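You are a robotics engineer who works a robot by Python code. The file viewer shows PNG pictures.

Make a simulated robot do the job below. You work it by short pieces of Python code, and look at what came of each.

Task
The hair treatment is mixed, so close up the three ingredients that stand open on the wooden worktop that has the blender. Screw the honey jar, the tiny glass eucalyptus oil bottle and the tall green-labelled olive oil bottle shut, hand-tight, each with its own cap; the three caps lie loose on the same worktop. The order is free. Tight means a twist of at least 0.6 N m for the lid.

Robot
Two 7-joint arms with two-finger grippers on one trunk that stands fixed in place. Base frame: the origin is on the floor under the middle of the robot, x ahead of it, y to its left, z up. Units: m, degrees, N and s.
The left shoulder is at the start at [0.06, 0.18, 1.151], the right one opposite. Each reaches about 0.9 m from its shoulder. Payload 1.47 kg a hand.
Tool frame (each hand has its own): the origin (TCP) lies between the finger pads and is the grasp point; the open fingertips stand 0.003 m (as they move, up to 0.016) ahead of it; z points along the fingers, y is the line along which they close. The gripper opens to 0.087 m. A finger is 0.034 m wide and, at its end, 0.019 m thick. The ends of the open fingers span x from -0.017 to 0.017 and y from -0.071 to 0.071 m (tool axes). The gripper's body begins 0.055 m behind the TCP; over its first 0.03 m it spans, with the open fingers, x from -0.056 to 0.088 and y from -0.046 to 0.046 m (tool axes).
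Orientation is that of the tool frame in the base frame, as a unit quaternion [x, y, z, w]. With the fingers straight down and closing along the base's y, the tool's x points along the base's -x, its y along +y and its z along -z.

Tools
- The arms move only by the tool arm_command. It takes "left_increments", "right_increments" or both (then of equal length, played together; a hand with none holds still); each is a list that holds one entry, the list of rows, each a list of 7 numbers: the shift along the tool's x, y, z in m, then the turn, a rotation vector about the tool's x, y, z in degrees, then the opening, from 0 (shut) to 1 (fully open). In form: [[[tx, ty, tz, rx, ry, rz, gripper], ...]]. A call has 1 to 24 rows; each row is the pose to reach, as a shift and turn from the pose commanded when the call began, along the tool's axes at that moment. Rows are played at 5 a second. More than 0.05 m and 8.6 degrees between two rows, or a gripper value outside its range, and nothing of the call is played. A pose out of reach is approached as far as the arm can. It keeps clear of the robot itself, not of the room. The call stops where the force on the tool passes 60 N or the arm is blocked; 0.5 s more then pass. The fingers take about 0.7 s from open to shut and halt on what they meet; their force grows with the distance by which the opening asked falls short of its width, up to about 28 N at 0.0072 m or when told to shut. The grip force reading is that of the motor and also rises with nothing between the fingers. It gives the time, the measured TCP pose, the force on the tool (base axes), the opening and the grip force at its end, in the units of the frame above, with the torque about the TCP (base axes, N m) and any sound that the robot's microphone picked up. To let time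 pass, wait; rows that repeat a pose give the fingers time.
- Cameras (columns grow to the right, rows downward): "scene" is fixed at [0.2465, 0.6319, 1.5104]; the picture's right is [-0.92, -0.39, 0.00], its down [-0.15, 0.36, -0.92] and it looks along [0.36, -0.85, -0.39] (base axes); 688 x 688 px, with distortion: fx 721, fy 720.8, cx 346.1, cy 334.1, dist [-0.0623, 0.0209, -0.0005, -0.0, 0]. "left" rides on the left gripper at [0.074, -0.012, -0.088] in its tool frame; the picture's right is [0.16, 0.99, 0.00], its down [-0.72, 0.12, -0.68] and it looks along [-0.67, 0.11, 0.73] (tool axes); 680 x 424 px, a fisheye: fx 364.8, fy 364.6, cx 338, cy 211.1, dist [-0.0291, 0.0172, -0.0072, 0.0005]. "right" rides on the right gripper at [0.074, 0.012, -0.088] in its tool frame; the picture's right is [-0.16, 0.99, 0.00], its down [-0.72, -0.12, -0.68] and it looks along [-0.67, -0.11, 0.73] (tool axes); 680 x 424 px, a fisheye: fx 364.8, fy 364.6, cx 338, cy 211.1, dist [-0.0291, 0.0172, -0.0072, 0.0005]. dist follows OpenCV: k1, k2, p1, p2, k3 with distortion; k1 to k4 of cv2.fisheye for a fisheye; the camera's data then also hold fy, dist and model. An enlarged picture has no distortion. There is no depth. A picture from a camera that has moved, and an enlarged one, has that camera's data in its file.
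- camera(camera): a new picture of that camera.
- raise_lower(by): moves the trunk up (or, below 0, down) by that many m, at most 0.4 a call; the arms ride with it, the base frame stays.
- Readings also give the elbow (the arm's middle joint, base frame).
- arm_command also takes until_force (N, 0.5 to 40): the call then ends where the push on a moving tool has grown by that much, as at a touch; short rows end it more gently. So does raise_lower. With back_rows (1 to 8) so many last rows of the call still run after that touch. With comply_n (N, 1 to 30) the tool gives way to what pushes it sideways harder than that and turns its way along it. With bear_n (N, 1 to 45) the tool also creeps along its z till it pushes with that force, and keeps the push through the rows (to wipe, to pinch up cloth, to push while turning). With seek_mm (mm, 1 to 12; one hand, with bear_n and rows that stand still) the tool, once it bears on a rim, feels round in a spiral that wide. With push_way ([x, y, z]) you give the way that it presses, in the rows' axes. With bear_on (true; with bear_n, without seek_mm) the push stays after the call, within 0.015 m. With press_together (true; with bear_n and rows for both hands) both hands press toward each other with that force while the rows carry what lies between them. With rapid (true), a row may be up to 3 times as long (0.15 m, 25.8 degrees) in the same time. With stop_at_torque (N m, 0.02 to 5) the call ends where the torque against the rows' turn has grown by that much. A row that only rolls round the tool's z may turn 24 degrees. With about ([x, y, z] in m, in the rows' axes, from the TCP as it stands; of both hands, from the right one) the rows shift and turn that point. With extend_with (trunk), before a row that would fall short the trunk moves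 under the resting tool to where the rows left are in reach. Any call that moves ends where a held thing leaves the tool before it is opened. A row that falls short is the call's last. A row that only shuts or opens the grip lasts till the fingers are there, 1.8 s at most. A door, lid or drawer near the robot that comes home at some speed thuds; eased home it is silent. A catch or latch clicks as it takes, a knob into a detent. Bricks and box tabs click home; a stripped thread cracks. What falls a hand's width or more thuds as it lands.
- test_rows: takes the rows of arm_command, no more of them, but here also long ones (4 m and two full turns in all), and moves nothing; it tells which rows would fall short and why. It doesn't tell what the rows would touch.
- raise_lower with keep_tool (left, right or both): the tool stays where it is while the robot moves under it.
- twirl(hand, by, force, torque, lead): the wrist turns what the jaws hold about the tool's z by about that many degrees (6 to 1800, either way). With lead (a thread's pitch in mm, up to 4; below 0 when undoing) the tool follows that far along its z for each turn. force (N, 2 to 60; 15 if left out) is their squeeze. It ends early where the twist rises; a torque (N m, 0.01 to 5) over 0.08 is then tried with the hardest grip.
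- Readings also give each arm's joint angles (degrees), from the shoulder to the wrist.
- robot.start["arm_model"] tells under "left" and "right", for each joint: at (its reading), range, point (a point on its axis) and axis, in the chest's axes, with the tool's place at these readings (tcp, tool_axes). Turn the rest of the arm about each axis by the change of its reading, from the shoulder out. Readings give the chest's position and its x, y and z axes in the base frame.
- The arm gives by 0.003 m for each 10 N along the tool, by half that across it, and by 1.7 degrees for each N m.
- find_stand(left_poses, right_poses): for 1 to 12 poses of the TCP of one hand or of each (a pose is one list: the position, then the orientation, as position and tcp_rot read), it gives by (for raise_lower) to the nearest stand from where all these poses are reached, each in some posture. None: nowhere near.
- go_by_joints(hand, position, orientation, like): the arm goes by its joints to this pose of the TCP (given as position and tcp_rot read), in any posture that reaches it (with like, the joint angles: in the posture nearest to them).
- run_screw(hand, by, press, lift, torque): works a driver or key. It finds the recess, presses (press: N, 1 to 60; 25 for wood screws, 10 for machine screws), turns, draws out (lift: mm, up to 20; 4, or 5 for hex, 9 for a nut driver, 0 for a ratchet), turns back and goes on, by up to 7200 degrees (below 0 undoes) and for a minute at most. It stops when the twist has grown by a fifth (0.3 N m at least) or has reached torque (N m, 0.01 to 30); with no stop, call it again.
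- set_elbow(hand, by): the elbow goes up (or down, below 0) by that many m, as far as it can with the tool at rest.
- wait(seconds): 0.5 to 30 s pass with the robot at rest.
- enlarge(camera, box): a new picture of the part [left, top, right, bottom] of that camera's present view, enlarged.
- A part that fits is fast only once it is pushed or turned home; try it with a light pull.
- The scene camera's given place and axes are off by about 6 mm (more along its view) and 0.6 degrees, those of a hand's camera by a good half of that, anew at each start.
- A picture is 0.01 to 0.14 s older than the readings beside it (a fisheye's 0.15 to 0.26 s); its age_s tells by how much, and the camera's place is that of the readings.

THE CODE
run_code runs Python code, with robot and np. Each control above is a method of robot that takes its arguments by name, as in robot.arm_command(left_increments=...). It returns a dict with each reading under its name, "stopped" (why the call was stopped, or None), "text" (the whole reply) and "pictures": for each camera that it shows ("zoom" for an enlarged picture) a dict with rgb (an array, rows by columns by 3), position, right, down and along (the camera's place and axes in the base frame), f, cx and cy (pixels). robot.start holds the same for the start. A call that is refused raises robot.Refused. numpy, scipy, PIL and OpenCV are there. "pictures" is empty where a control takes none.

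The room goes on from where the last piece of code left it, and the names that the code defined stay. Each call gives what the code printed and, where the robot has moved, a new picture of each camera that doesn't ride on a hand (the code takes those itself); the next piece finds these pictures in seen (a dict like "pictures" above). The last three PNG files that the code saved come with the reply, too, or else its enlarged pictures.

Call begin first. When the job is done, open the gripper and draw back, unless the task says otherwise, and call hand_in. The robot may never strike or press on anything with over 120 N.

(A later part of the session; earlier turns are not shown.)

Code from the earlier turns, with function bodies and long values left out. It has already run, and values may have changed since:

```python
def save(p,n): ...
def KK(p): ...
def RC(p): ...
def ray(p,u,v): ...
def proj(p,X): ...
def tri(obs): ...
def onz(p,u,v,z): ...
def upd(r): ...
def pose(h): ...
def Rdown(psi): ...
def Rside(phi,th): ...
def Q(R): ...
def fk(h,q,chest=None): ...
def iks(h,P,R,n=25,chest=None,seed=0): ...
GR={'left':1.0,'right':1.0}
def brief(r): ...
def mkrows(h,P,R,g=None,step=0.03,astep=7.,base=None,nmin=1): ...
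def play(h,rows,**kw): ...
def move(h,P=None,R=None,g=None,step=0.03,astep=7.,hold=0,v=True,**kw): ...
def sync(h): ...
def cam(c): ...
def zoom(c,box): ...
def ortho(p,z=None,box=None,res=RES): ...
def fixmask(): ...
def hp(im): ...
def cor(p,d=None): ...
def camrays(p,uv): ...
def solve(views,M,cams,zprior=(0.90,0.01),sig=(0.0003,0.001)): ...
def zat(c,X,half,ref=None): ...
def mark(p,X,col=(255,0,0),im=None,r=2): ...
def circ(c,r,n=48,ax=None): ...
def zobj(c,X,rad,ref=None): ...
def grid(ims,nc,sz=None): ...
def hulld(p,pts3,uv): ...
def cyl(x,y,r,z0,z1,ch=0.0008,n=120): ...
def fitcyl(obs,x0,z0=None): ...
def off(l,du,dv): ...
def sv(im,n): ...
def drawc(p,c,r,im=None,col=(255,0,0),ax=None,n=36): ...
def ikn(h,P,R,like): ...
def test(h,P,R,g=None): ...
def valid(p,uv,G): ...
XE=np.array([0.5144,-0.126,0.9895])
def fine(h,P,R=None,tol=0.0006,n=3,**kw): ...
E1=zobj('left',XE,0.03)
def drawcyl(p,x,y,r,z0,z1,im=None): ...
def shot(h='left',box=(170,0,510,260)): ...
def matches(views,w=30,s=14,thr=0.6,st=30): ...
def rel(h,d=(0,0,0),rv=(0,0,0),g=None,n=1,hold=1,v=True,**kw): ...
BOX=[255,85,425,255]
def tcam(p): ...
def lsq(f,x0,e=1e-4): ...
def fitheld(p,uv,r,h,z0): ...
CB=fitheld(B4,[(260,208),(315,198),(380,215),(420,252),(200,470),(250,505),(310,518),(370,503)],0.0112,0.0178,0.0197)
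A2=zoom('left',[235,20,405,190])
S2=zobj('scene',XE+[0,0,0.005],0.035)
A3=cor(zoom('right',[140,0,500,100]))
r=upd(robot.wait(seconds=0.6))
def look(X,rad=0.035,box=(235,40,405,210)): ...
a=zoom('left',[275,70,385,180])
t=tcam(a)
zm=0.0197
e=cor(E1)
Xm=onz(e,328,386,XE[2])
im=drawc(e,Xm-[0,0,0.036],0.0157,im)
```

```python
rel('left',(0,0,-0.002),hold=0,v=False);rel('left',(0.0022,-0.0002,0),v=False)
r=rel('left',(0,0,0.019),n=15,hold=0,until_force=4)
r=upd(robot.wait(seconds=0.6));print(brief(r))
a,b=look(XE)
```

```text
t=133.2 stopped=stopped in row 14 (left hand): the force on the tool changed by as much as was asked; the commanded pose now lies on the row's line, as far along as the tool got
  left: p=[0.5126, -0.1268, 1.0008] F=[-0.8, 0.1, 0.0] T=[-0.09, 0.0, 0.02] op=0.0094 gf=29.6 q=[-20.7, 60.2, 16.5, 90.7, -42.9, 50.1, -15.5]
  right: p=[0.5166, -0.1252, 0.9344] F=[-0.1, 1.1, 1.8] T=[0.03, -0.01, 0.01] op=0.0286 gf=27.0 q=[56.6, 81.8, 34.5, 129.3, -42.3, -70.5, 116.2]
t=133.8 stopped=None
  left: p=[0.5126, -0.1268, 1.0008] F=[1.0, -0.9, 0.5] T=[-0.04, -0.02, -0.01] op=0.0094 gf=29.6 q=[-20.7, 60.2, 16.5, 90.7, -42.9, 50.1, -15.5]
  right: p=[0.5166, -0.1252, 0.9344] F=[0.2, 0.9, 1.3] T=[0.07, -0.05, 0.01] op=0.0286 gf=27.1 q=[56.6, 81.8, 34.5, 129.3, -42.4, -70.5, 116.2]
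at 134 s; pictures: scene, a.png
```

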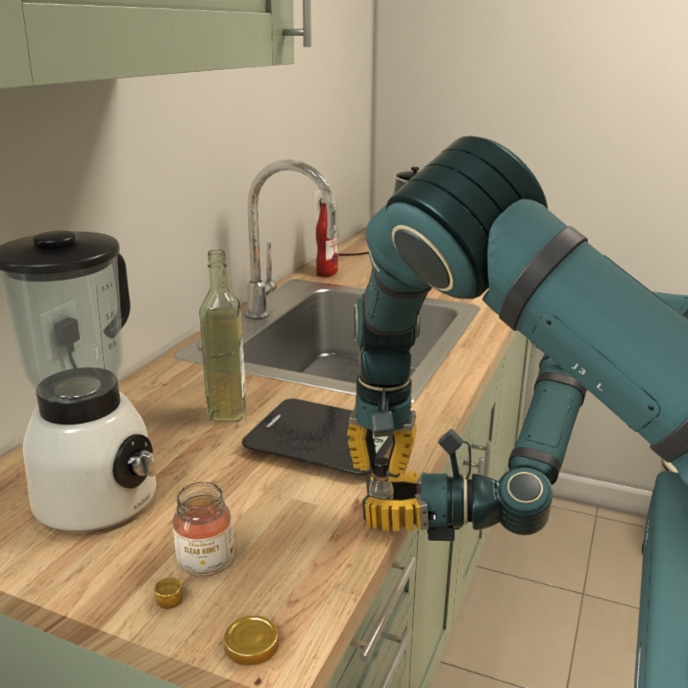

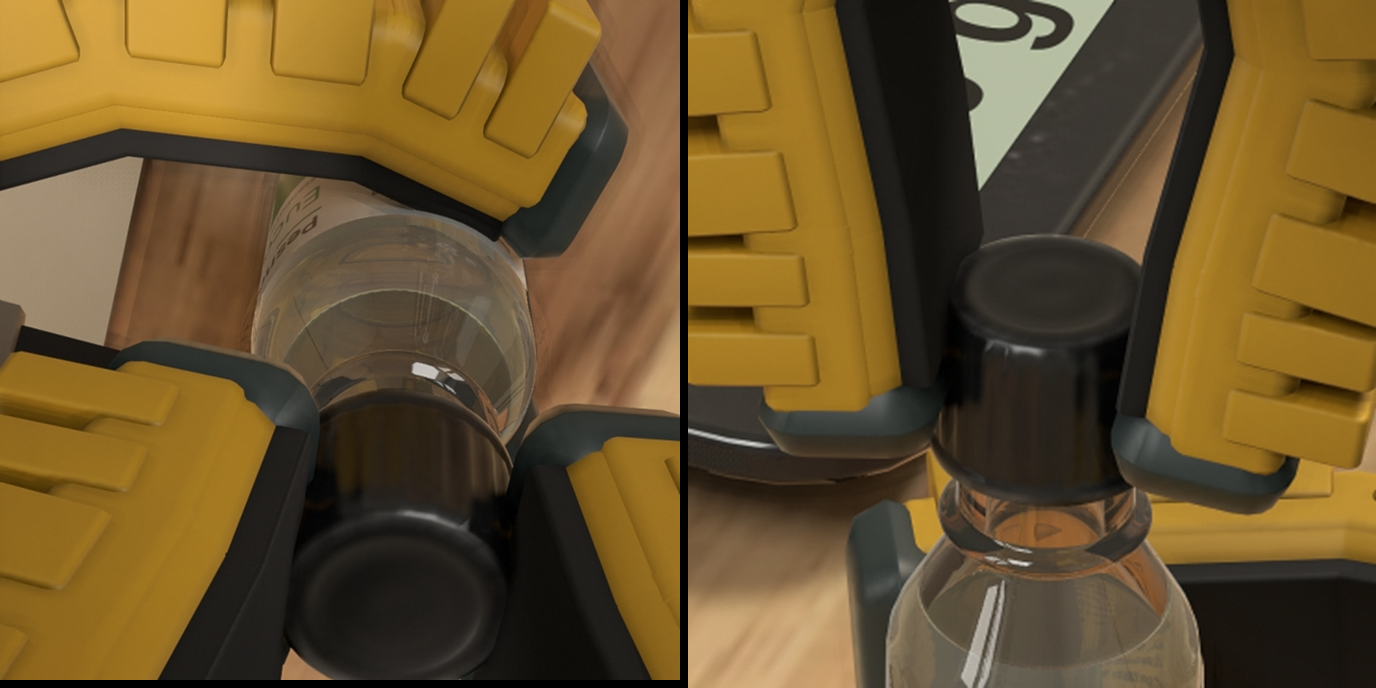

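```python
def psi(h='left'):
    R=pose(h)[1];return np.degrees(np.arctan2(R[1,0],R[0,0]))
def tilt(h='left'):
    R=pose(h)[1];return np.degrees(R[:2,2])
def turn(deg,step=8,about=None,**kw):
    n=int(np.ceil(abs(deg)/step));g=GR['left']
    rows=[[0,0,0,0,0,float(deg*i/n),g] for i in range(1,n+1)]
    if about is not None: kw['about']=[float(about[0]),float(about[1]),0.0]
    p0=psi();r=play('left',rows,**kw);sync('left');print(brief(r));print('  turned',round((p0-psi()+90)%360-90,1),'psi',round(psi(),1),'tilt',tilt().round(2))
    extra=[l for l in r['text'].split('\n') if ':' not in l or 'sound' in l or 'heard' in l]
    if extra: print('  ',extra)
    return r
r=turn(70,about=CB,bear_n=5,stop_at_torque=0.25)
a,b=look(XE)
```

```text
t=136.0 stopped=None
  left: p=[0.5121, -0.1265, 0.9997] F=[2.4, -1.5, 3.9] T=[-0.07, -0.05, 0.01] op=0.0102 gf=29.5 q=[-12.6, 63.2, 28.6, 90.8, -54.7, 56.3, -78.6]
  right: p=[0.5164, -0.125, 0.9343] F=[0.2, 1.5, 0.4] T=[-0.02, -0.09, -0.04] op=0.0296 gf=25.8 q=[56.6, 81.8, 34.5, 129.3, -42.4, -70.6, 116.1]
  turned 70.0 psi 30.3 tilt [ 0.14 -0.08]
at 136 s; pictures: scene, a.png
```

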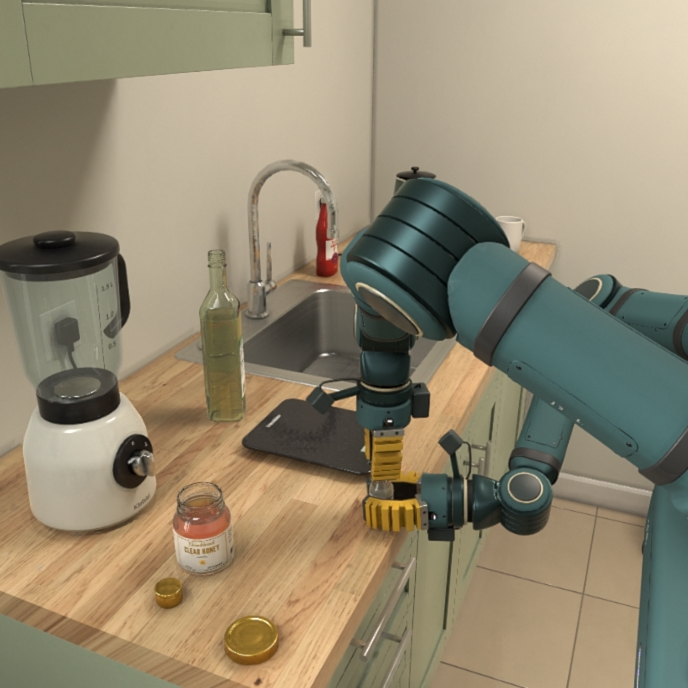

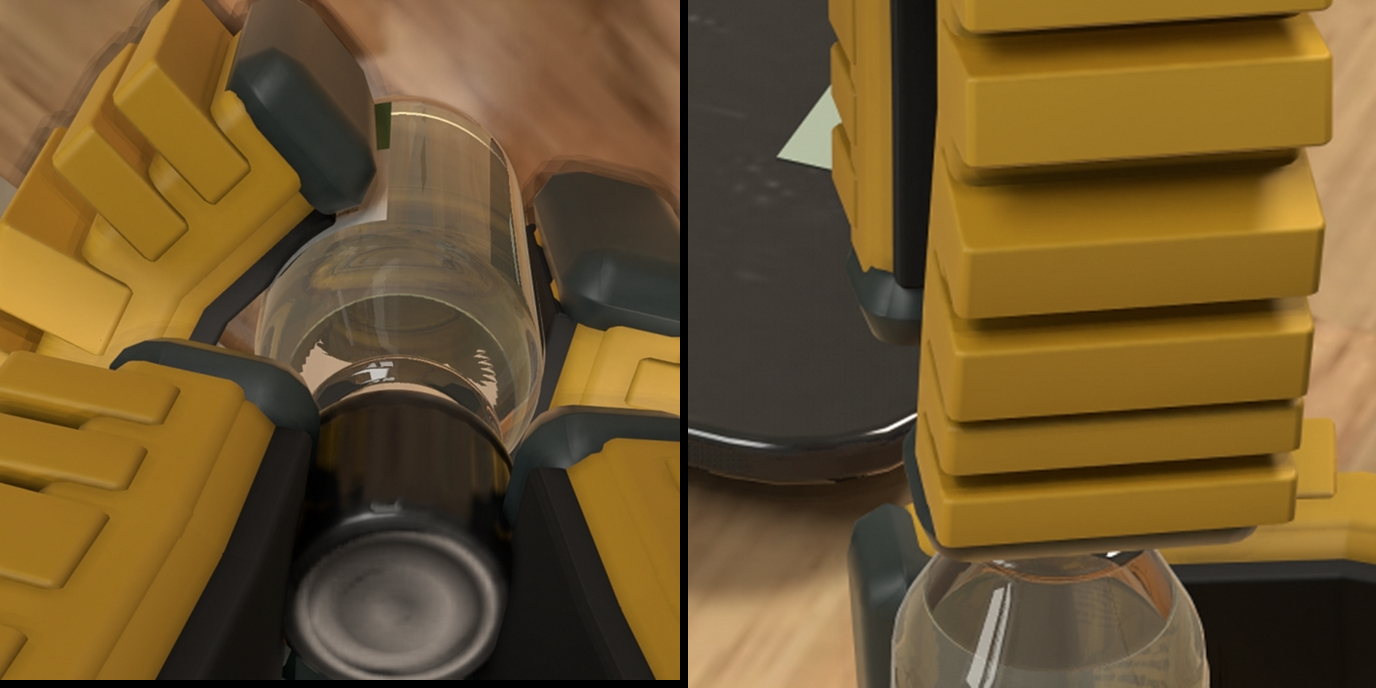

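```python
r=turn(75,about=CB,bear_n=5,stop_at_torque=0.25)
a,b=look(XE)
save(zoom('right',[200,0,460,160]),'b.png')
```

```text
t=138.4 stopped=None
  left: p=[0.5113, -0.1265, 0.998] F=[0.9, -4.3, 3.3] T=[-0.11, -0.03, 0.01] op=0.0102 gf=29.9 q=[-6.0, 66.9, 38.6, 91.1, -63.8, 62.1, -149.4]
  right: p=[0.516, -0.1254, 0.9351] F=[-0.6, 3.1, 0.6] T=[-0.18, -0.06, -0.03] op=0.0296 gf=26.4 q=[56.5, 81.8, 34.5, 129.3, -42.2, -70.7, 115.8]
  turned 75.2 psi -44.9 tilt [ 0.04 -0.51]
at 138 s; pictures: scene, a.png, b.png
```

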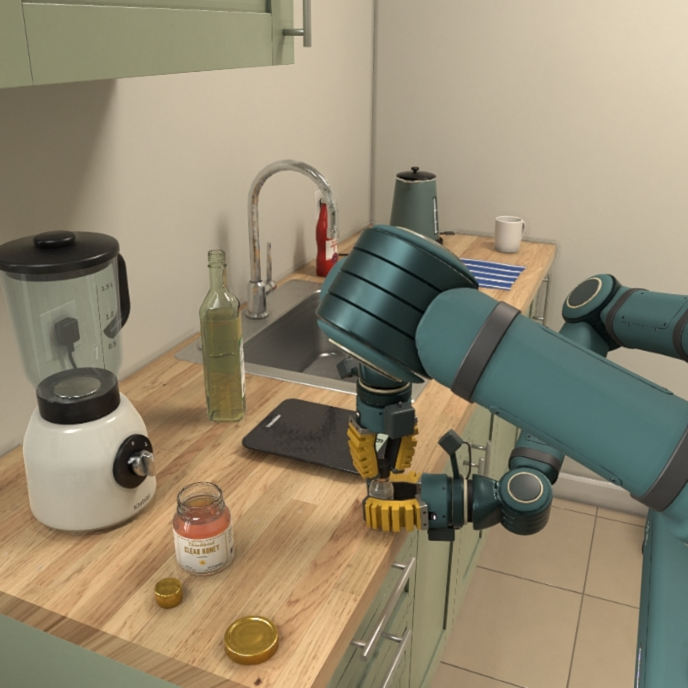

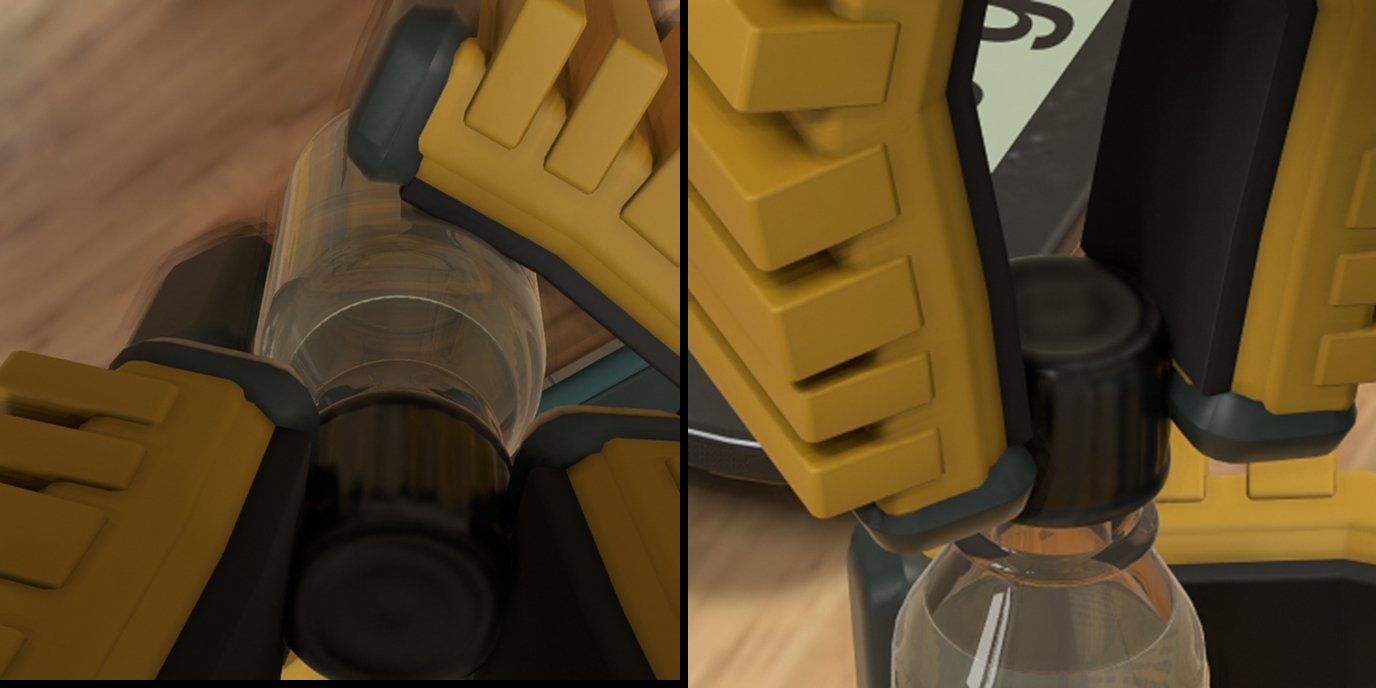

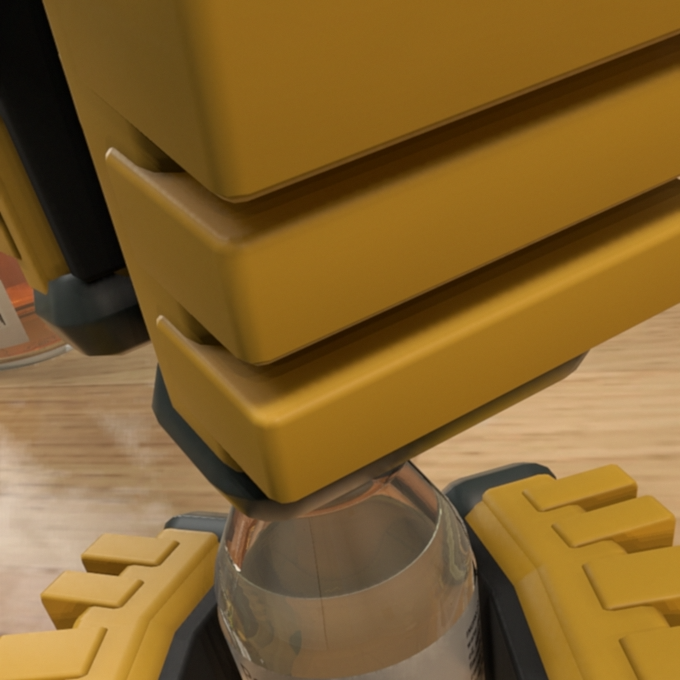

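```python
rel('left',g=0.40,hold=2,v=False)
move('left',[0.5130,-0.1262,0.9975],Rdown(100),astep=8,hold=1);upd(robot.wait(seconds=0.5))
a=zoom('left',BOX);t=tcam(a);im=drawc(t,[0,0,0.0197],0.0112,None,(0,255,0));im=drawc(t,[0,0,0.0029],0.0108,im)
b=zobj('scene',XE,0.035);sv(grid([im,b['rgb']],2),'a.png')
save(zoom('right',[200,0,460,160]),'b.png')
```

```text
t=144.7 stopped=None
  left: p=[0.513, -0.1233, 0.9959] F=[0.3, 0.5, -0.2] T=[0.0, -0.03, -0.01] op=0.0361 gf=3.9 q=[-22.9, 60.1, 12.9, 90.5, -39.7, 49.0, -17.9]
  right: p=[0.5164, -0.1263, 0.9346] F=[0.5, -0.8, 2.2] T=[0.01, 0.0, 0.03] op=0.0288 gf=27.0 q=[56.6, 81.7, 34.5, 129.3, -42.3, -70.5, 116.1]
at 145 s; pictures: scene, a.png, b.png
```

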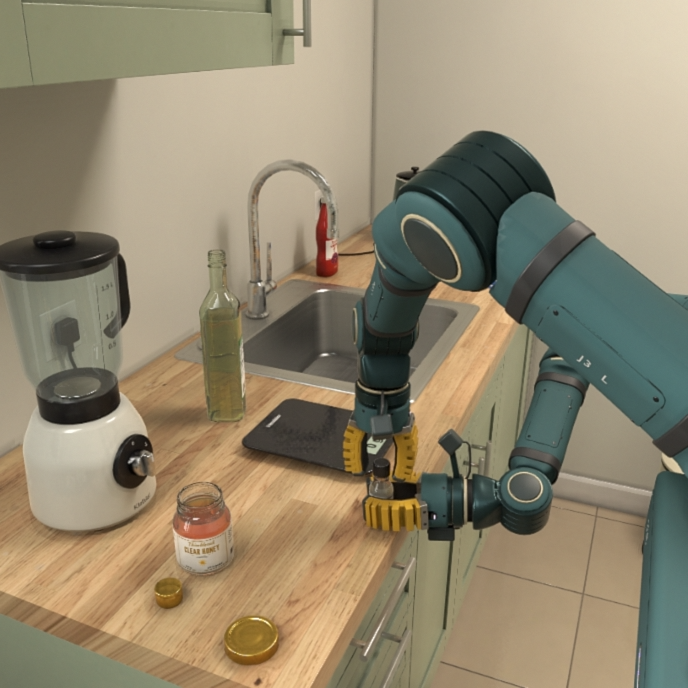

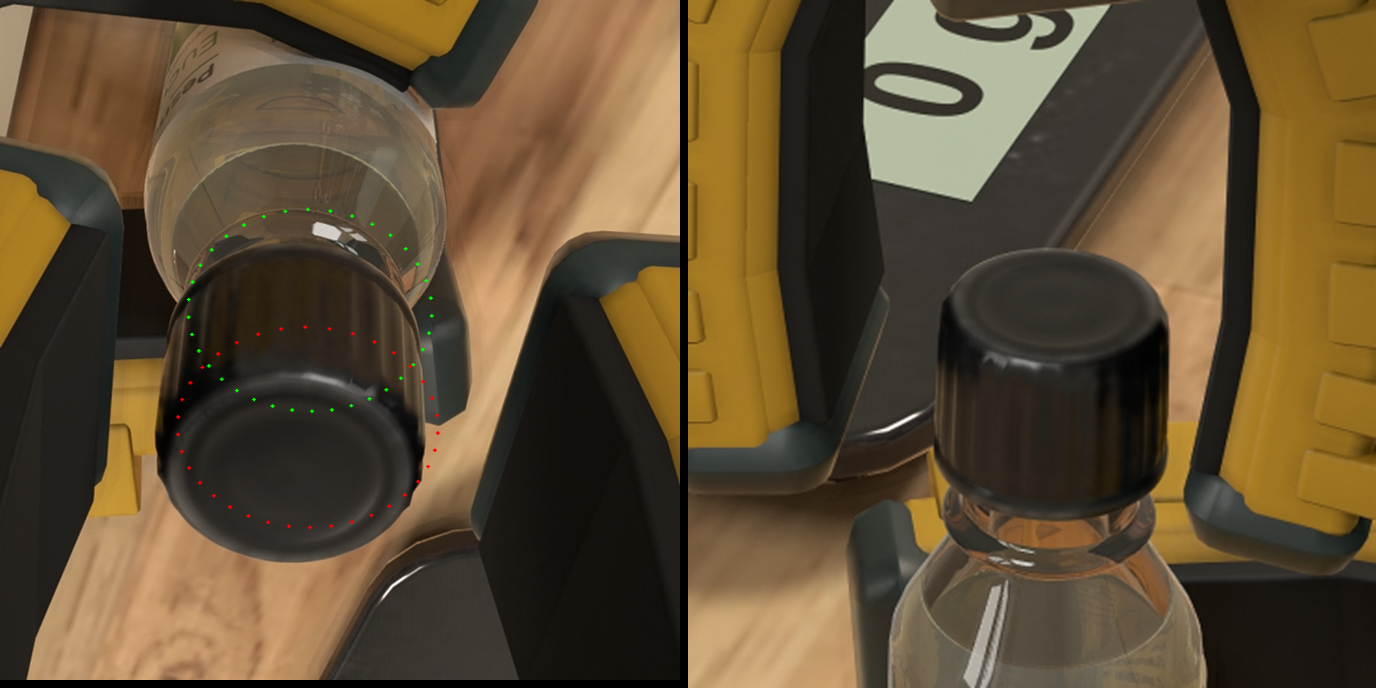

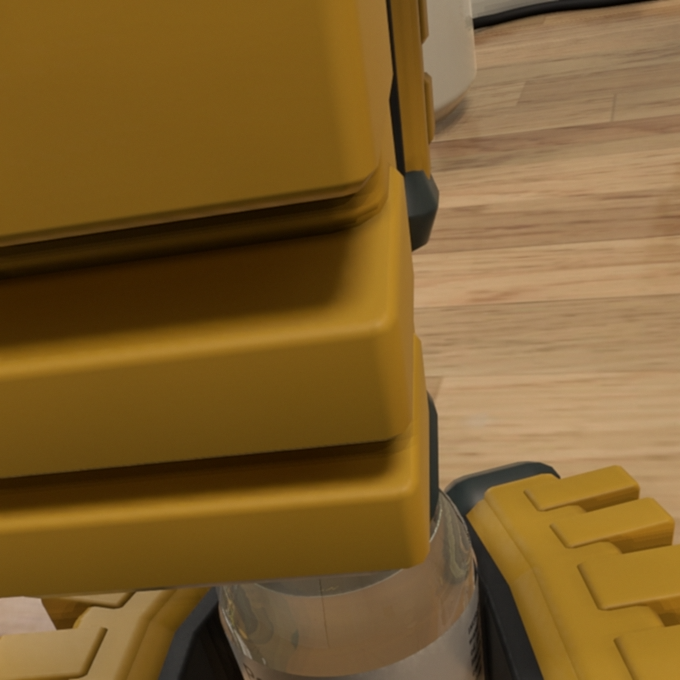

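```python
uv=[(156,440),(190,527),(290,562),(390,525),(425,430),(415,335),(300,249),(200,288),(170,340)]
for z0 in(0.016,0.018,0.020): c=fitheld(a,uv,0.0112,0.0178,z0)
c=fitheld(a,uv,0.0112,0.0178,0.018)
rel('left',(c[0],c[1],0),v=False)
rel('left',g=0.3,v=False);rel('left',g=0.0,hold=2)
r=turn(70,bear_n=4,stop_at_torque=0.25)
if not r['stopped']: r=turn(75,bear_n=4,stop_at_torque=0.25)
a,b=look(XE)
```

```text
held [-1.3565 -1.1425] rms px 4.598290487333204
held [-2.9364 -0.9819] rms px 3.4566125155269214
held [-4.5191 -0.8198] rms px 4.654074787348031
held [-2.9364 -0.9819] rms px 3.4566125155269214
t=148.0 stopped=None
  left: p=[0.5115, -0.1276, 0.9968] F=[-0.8, 0.1, 2.9] T=[0.01, 0.02, 0.02] op=0.0127 gf=29.9 q=[-23.3, 60.3, 13.0, 90.1, -39.5, 49.3, -17.7]
  right: p=[0.5164, -0.1264, 0.9346] F=[0.7, 0.2, 1.3] T=[0.03, -0.01, -0.01] op=0.0288 gf=27.4 q=[56.7, 81.8, 34.5, 129.2, -42.3, -70.5, 116.2]
t=150.2 stopped=None
  left: p=[0.5119, -0.1257, 0.9961] F=[0.9, 1.3, 5.0] T=[-0.03, -0.03, 0.01] op=0.0121 gf=30.3 q=[-14.7, 62.9, 25.7, 90.4, -52.6, 55.0, -79.9]
  right: p=[0.5164, -0.1264, 0.9346] F=[0.4, -0.9, 1.5] T=[0.14, 0.0, -0.03] op=0.0288 gf=27.2 q=[56.7, 81.8, 34.5, 129.2, -42.3, -70.4, 116.3]
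  turned 70.1 psi 30.0 tilt [0.35 0.45]
t=153.0 stopped=None
  left: p=[0.5103, -0.1274, 0.9959] F=[-2.1, -0.3, 4.5] T=[-0.04, 0.12, 0.25] op=0.0115 gf=30.6 q=[-7.8, 66.6, 36.3, 90.5, -62.1, 61.5, -149.7]
  right: p=[0.5182, -0.1253, 0.9351] F=[4.2, 0.8, 2.1] T=[0.04, -0.05, -0.24] op=0.0274 gf=27.0 q=[56.6, 82.0, 34.7, 129.1, -42.2, -70.8, 116.0]
  turned 74.7 psi -44.7 tilt [-0.02  0.26]
at 153 s; pictures: scene, a.png
```

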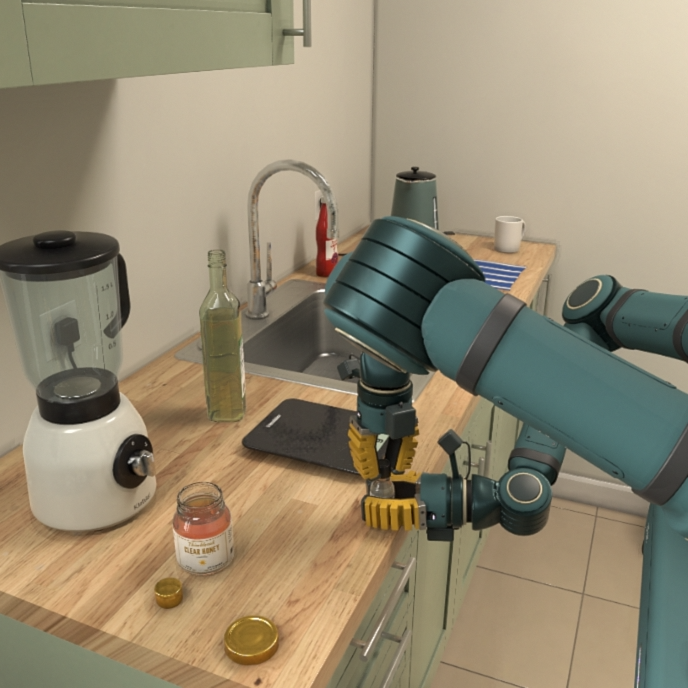

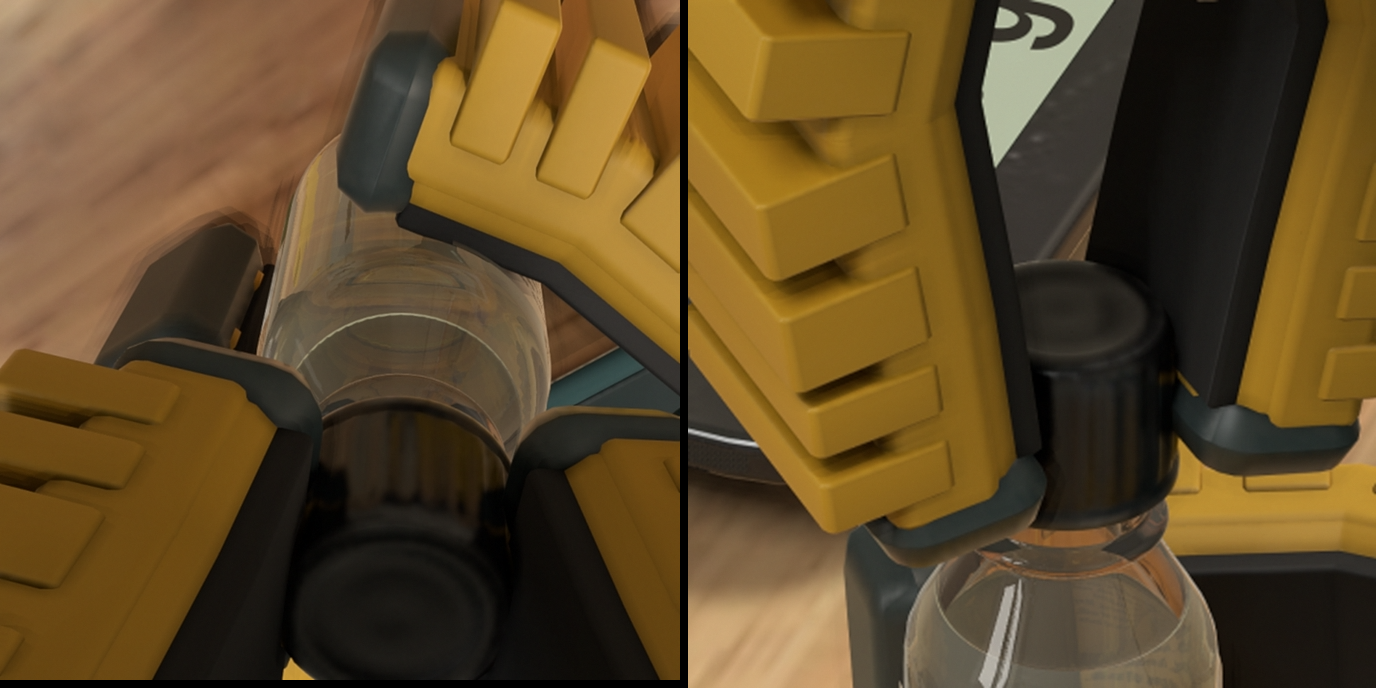

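```python
r=upd(robot.wait(seconds=0.6));print(brief(r))
p=zoom('right',[200,0,500,300]);save(p,'a.png')
save(zobj('scene',[XE[0]-0.02,XE[1],0.95],0.08),'b.png')
```

```text
t=153.6 stopped=None
  left: p=[0.5104, -0.1274, 0.9959] F=[-2.2, 0.2, 4.9] T=[-0.03, 0.1, 0.23] op=0.0115 gf=29.0 q=[-7.7, 66.6, 36.3, 90.5, -62.1, 61.5, -149.8]
  right: p=[0.5182, -0.1253, 0.9351] F=[3.0, 1.5, 1.4] T=[0.06, -0.03, -0.21] op=0.0274 gf=27.1 q=[56.6, 82.0, 34.7, 129.1, -42.1, -70.8, 116.0]
at 154 s; pictures: scene, a.png, b.png
```

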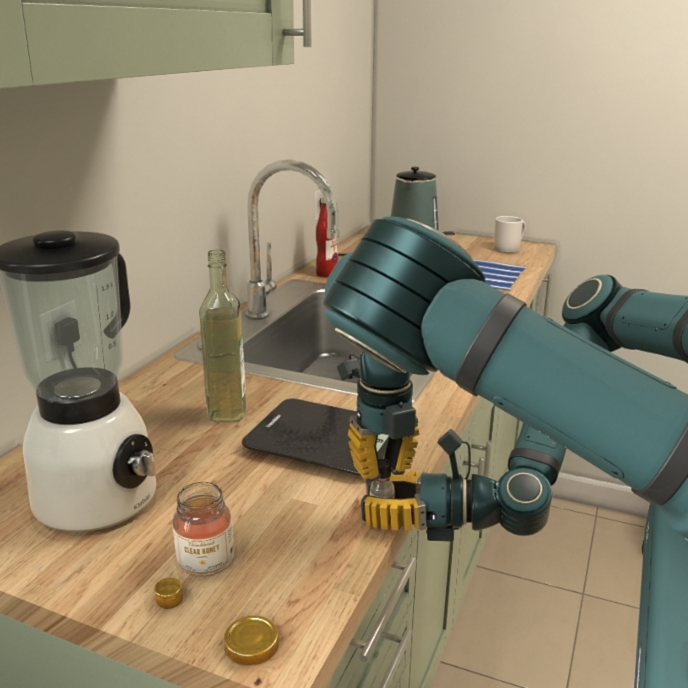

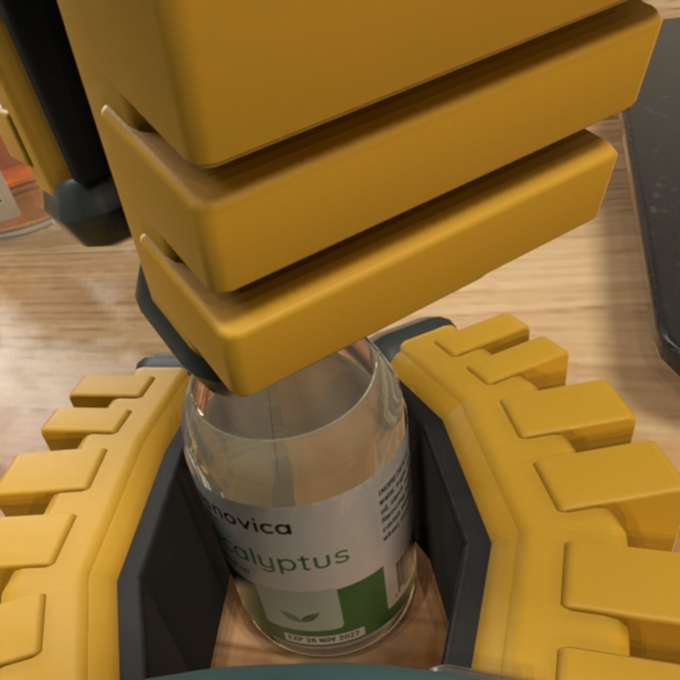

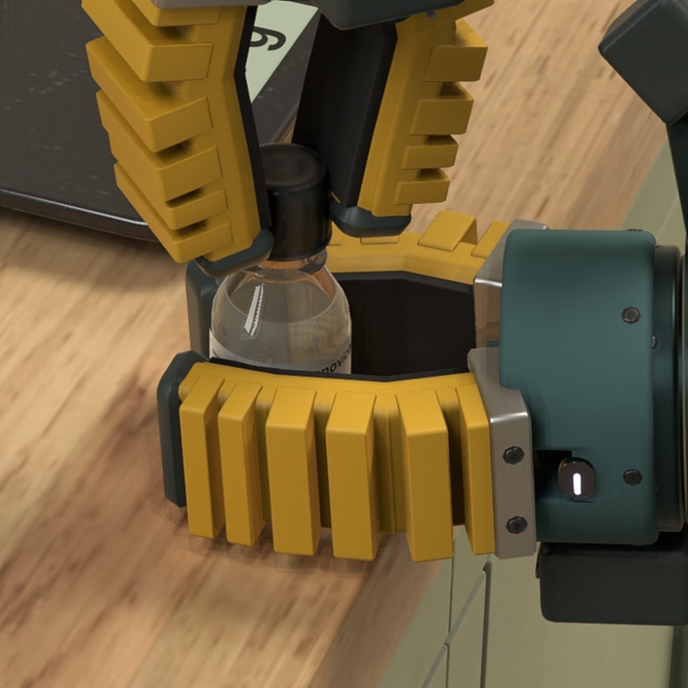

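```python
rel('right',g=0.62,hold=3)
sync('left');P,R=pose('left')
move('left',P+[0,0,0.006],step=0.003,hold=1);r=upd(robot.wait(seconds=0.6));print(brief(r))
save(zobj('scene',[XE[0]-0.02,XE[1],0.95],0.08),'b.png')
p=zoom('right',[200,0,500,300]);save(p,'a.png')
```

```text
t=155.2 stopped=None
  left: p=[0.5107, -0.1275, 0.9959] F=[-1.7, 0.3, 4.6] T=[0.01, 0.09, 0.01] op=0.0115 gf=30.3 q=[-7.8, 66.7, 36.4, 90.5, -62.3, 61.5, -150.1]
  right: p=[0.5155, -0.1254, 0.9363] F=[-0.1, -0.4, 0.0] T=[0.01, -0.01, 0.0] op=0.0555 gf=3.7 q=[56.7, 81.7, 34.5, 129.3, -42.5, -70.4, 116.3]
t=156.1 stopped=None
  left: p=[0.5138, -0.1265, 1.0003] F=[0.5, 0.1, -0.6] T=[0.04, -0.01, -0.02] op=0.0115 gf=29.6 q=[-7.8, 66.2, 36.5, 90.4, -61.9, 61.9, -150.3]
  right: p=[0.5166, -0.1255, 0.9359] F=[-0.6, 0.1, 0.2] T=[0.0, 0.01, -0.01] op=0.0555 gf=3.6 q=[56.7, 81.7, 34.5, 129.2, -42.5, -70.3, 116.3]
t=156.7 stopped=None
  left: p=[0.5137, -0.1265, 1.0003] F=[0.8, -0.6, -1.2] T=[0.04, 0.01, 0.03] op=0.0115 gf=30.1 q=[-7.8, 66.2, 36.5, 90.4, -62.0, 61.9, -150.3]
  right: p=[0.5165, -0.1255, 0.936] F=[0.4, -0.4, 0.5] T=[-0.01, -0.09, -0.02] op=0.0555 gf=3.5 q=[56.7, 81.7, 34.5, 129.2, -42.5, -70.3, 116.3]
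at 157 s; pictures: scene, b.png, a.png
```

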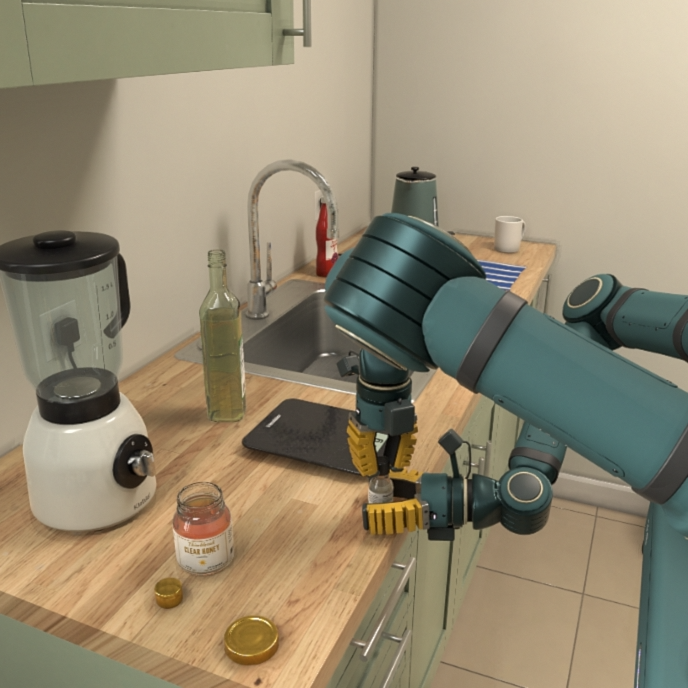

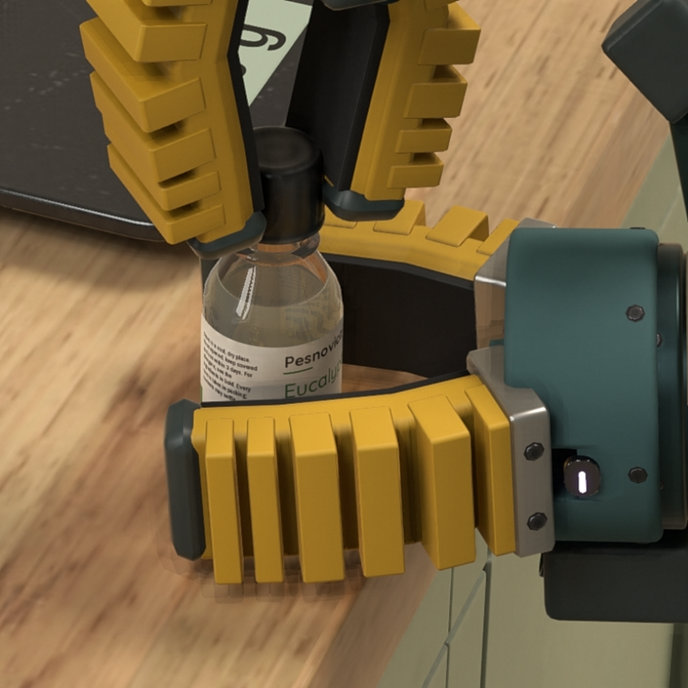

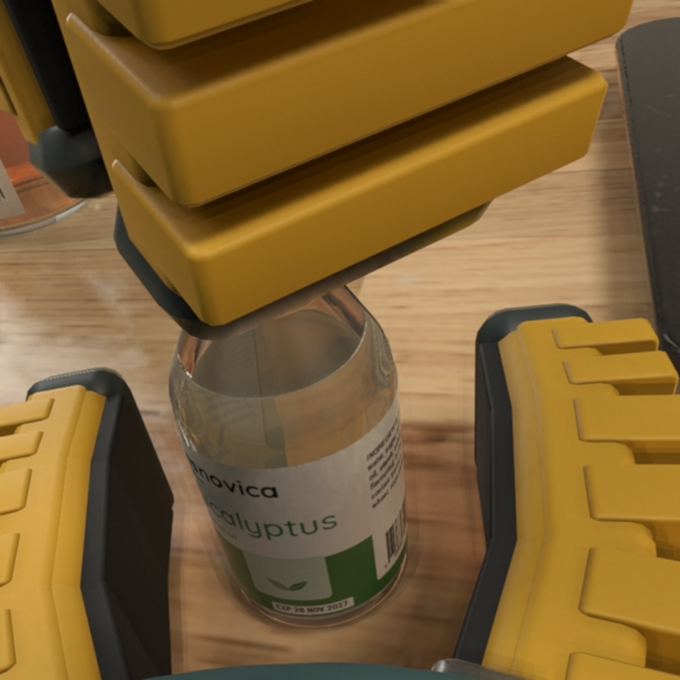

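```python
sync('left');sync('right')
move('left',[0.514,-0.126,1.04],Rdown(35),hold=1)
RE2=Rside(15,1)
Pb=np.array([0.514,-0.126,0.977])
move('right',Pb,RE2,step=0.012,until_force=4,v=False)
print(test('right',Pb+RE2[:,2]*0.02,RE2))
move('right',Pb+RE2[:,2]*0.018,RE2,step=0.005,until_force=4,hold=1);upd(robot.wait(seconds=0.5))
save(zobj('scene',[0.50,-0.126,1.02],0.10),'b.png')
p=zoom('right',[180,40,520,380]);t=tcam(p);sv(mark(t,[[0,0,-0.018],[0.02,0,-0.018],[-0.023,0,-0.018]]),'a.png')
```

```text
t=159.6 stopped=None
  left: p=[0.5124, -0.1276, 1.0392] F=[-0.6, -0.5, -0.3] T=[-0.01, 0.03, 0.02] op=0.0107 gf=29.9 q=[-15.9, 58.5, 26.1, 90.0, -47.6, 58.3, -78.1]
  right: p=[0.5165, -0.1256, 0.9356] F=[0.6, 0.4, -0.2] T=[0.0, 0.01, 0.03] op=0.0555 gf=3.9 q=[56.7, 81.7, 34.5, 129.3, -42.5, -70.3, 116.3]
every row is in reach
t=162.9 stopped=None
  left: p=[0.5126, -0.1274, 1.039] F=[-0.3, -0.7, -1.0] T=[-0.02, 0.01, -0.02] op=0.0103 gf=30.2 q=[-15.8, 58.5, 26.1, 90.0, -47.6, 58.2, -78.1]
  right: p=[0.5326, -0.1212, 0.976] F=[-1.2, -0.3, 0.0] T=[0.01, 0.0, 0.0] op=0.0555 gf=4.2 q=[55.9, 79.4, 38.9, 130.5, -41.1, -70.4, 115.9]
at 163 s; pictures: scene, b.png, a.png
```

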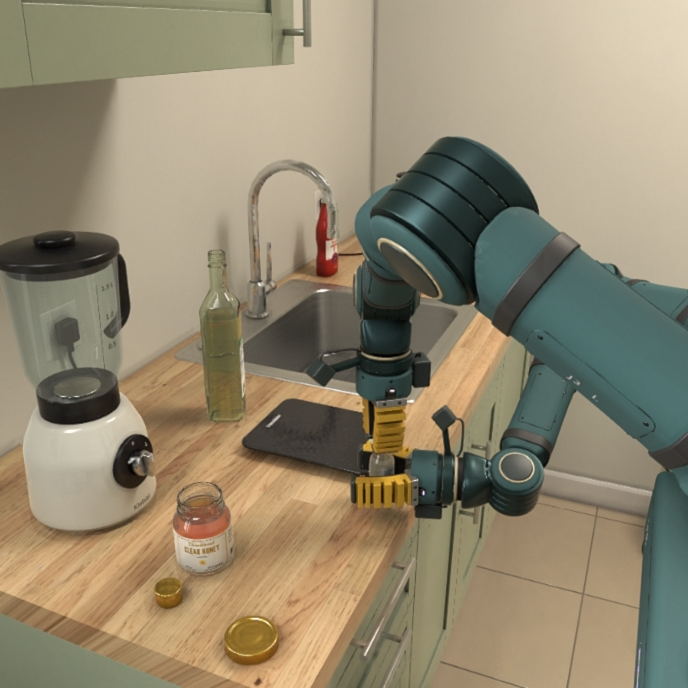

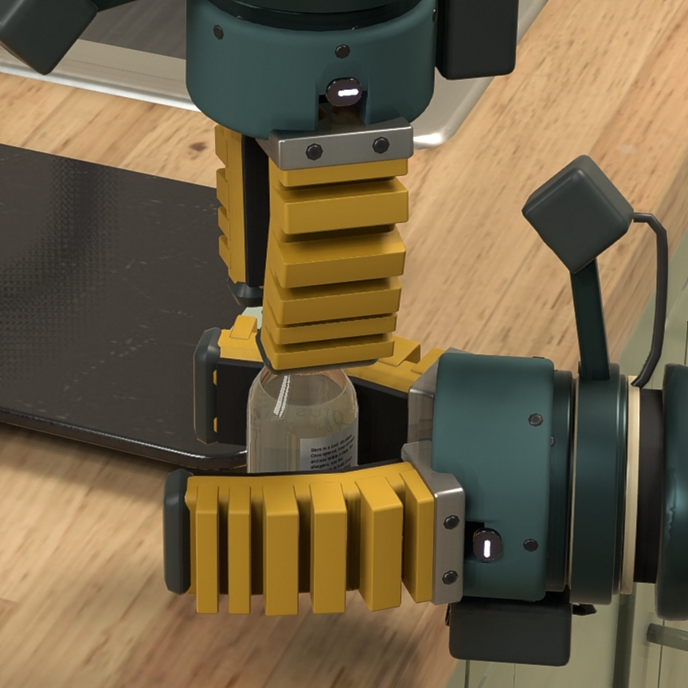

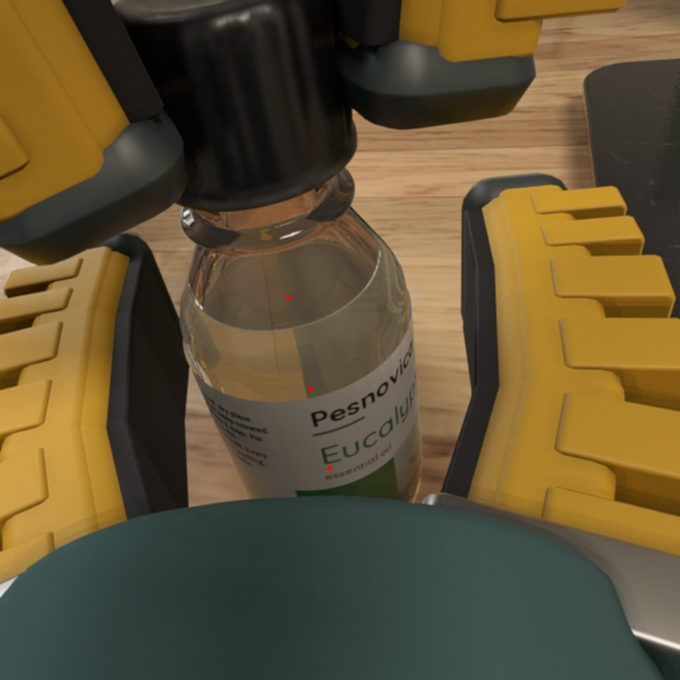

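```python
rel('right',g=0.40,hold=1,v=False);rel('right',g=0.25,hold=1);rel('right',g=0.0,hold=3)
RB=[180,40,520,380]
ims=[zoom('right',RB)['rgb']]
for i in range(3):
    r=rel('left',rv=(0,0,5),hold=3,v=False,stop_at_torque=0.6)
    print(round(psi(),1),r['stopped'],r['left_wrist_force'],r['left_torque'],r['right_torque'],r['left_opening'],r['right_opening'])
    ims.append(zoom('right',RB)['rgb'])
sv(grid(ims,2),'a.png')
```

```text
t=165.4 stopped=None
  left: p=[0.5125, -0.1274, 1.039] F=[0.8, 0.4, -0.6] T=[-0.02, -0.01, 0.0] op=0.0103 gf=29.5 q=[-15.8, 58.5, 26.2, 90.0, -47.6, 58.2, -78.1]
  right: p=[0.5324, -0.1212, 0.9759] F=[0.1, -0.5, -0.2] T=[0.01, -0.01, 0.04] op=0.0236 gf=5.1 q=[55.9, 79.4, 38.9, 130.6, -41.1, -70.4, 115.9]
t=166.8 stopped=None
  left: p=[0.5112, -0.1278, 1.0401] F=[-3.0, -0.5, -0.2] T=[-0.04, 0.16, 0.09] op=0.0103 gf=29.9 q=[-15.8, 58.5, 26.2, 90.0, -47.4, 58.4, -78.1]
  right: p=[0.5333, -0.1219, 0.9754] F=[2.7, 0.1, 0.1] T=[-0.01, 0.04, -0.11] op=0.0098 gf=22.0 q=[55.8, 79.5, 39.0, 130.4, -40.7, -70.5, 115.7]
30.5 None [-3.4, -0.2, 0.4] [0.01, 0.16, 0.19] [-0.02, 0.03, -0.22] 0.0103 0.0098
25.0 None [-4.5, 0.1, 0.7] [0.03, 0.23, 0.17] [0.05, 0.07, -0.11] 0.0103 0.009
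20.0 None [-5.0, -2.5, 0.8] [-0.02, 0.26, 0.11] [-0.07, 0.03, -0.13] 0.0103 0.0073
at 170 s; pictures: scene, a.png
```

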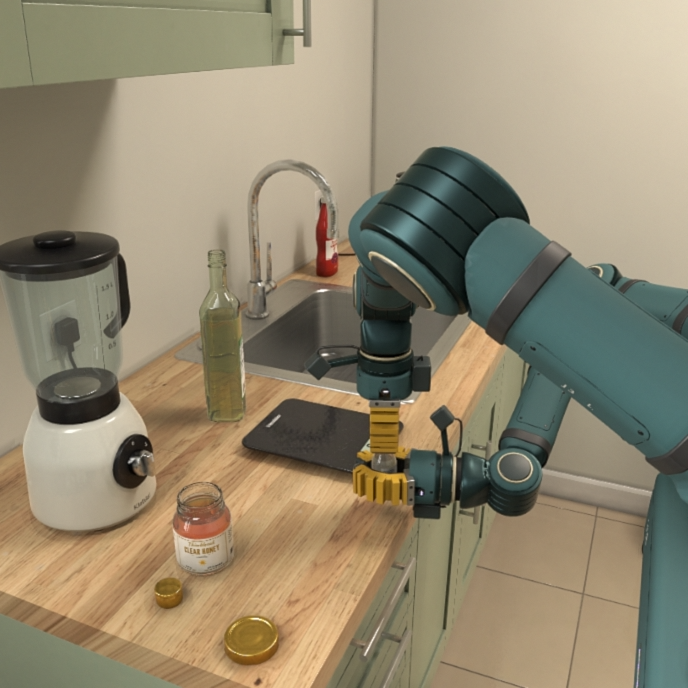

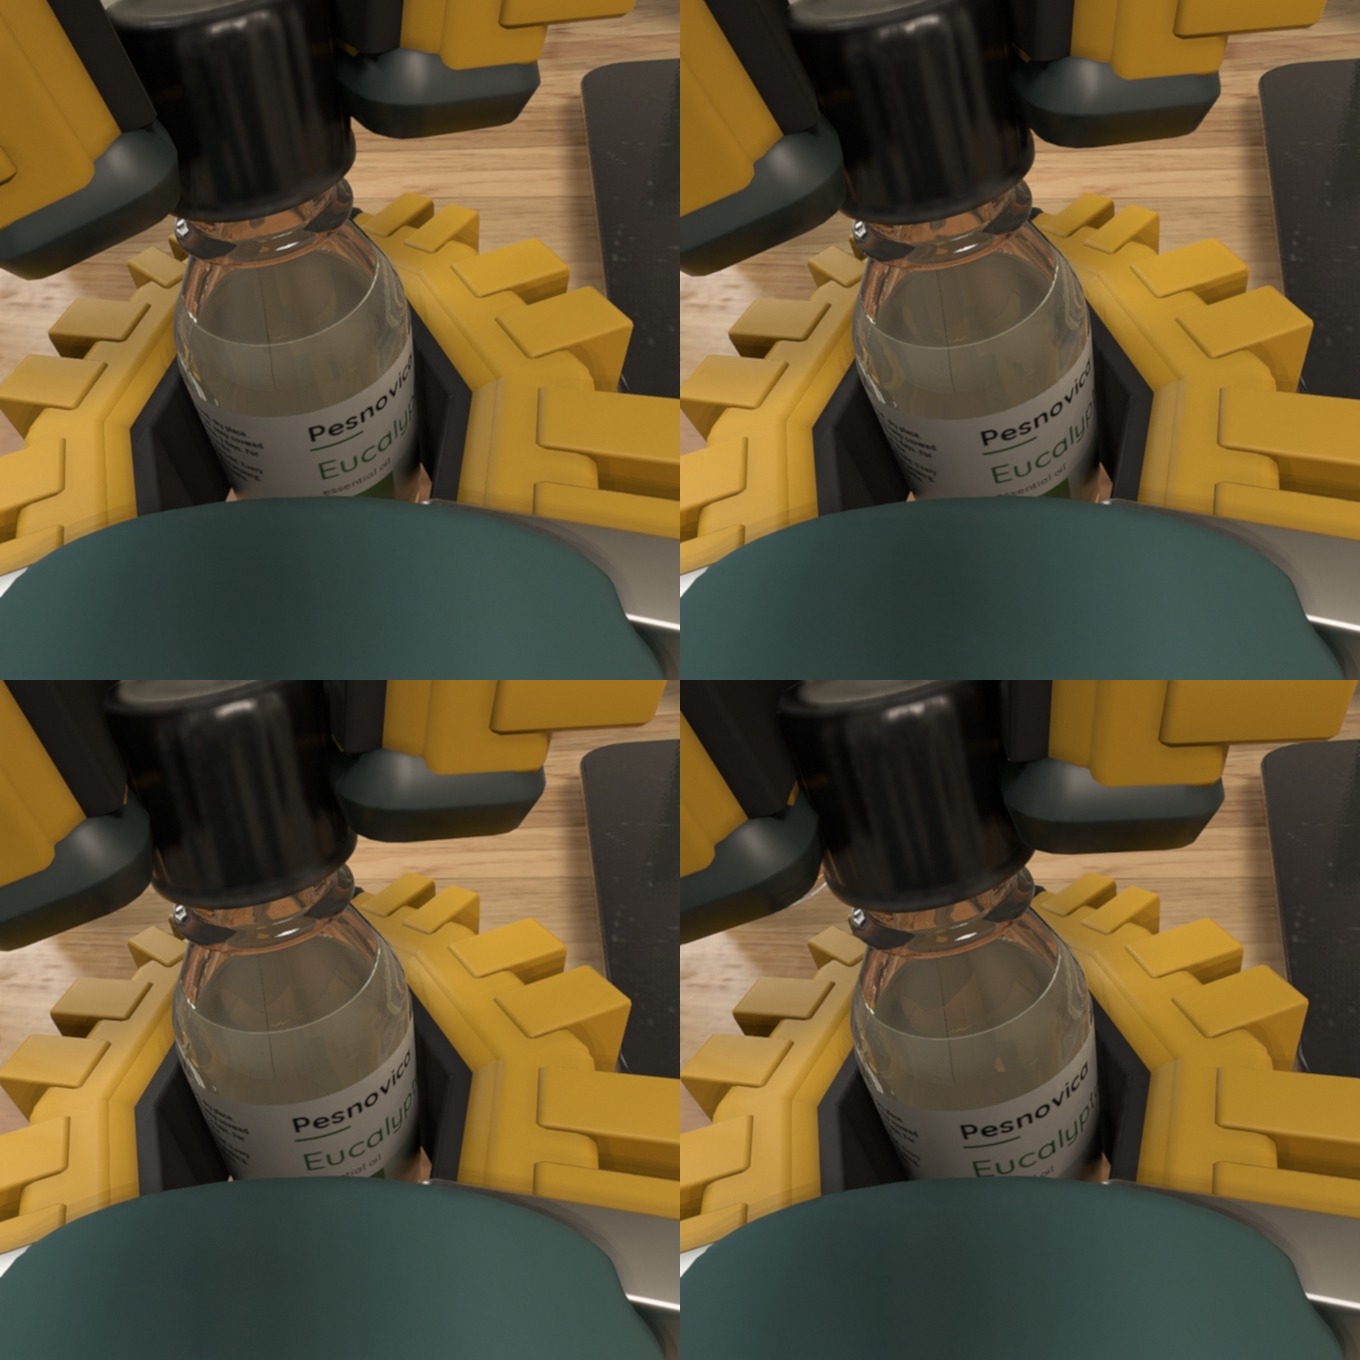

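```python
rel('right',g=0.55,hold=3,v=False)
move('right',Pb-RE2[:,2]*0.007+[-0.001,-0.0005,0],RE2,step=0.008,v=False)
sync('left');move('left',[0.5135,-0.1265,1.04],Rdown(45),hold=1,v=False)
rel('right',g=0.38,hold=1,v=False);rel('right',g=0.0,hold=3)
RB=[200,0,500,300]
ims=[zoom('right',RB)['rgb']]
for i in range(3):
    r=rel('left',rv=(0,0,5),hold=3,v=False,stop_at_torque=0.6)
    print(round(psi(),1),r['stopped'],r['left_wrist_force'],r['left_torque'],r['right_torque'],r['left_opening'],r['right_opening'],r['right_grasp_force'])
    ims.append(zoom('right',RB)['rgb'])
sv(grid(ims,2),'a.png');save(zobj('scene',[0.50,-0.126,1.0],0.07),'b.png')
```

```text
t=176.8 stopped=None
  left: p=[0.515, -0.1261, 1.0408] F=[2.9, 1.9, -0.4] T=[0.03, -0.01, -0.14] op=0.01 gf=29.9 q=[-17.2, 57.8, 23.8, 89.8, -45.6, 57.2, -69.5]
  right: p=[0.5021, -0.1291, 0.9792] F=[-2.9, -1.5, 1.1] T=[0.03, -0.11, 0.12] op=0.017 gf=29.9 q=[59.0, 78.5, 37.0, 135.2, -44.1, -72.0, 114.7]
40.7 None [1.9, 2.4, -0.1] [0.02, 0.02, 0.18] [0.07, -0.21, -0.19] 0.01 0.017 29.6
35.7 None [2.7, 1.9, -1.3] [0.05, -0.05, 0.24] [0.04, -0.14, -0.23] 0.01 0.017 29.8
30.9 None [5.5, 2.6, -0.5] [0.09, -0.18, 0.36] [0.06, -0.11, -0.37] 0.01 0.0175 29.9
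at 180 s; pictures: scene, a.png, b.png
```

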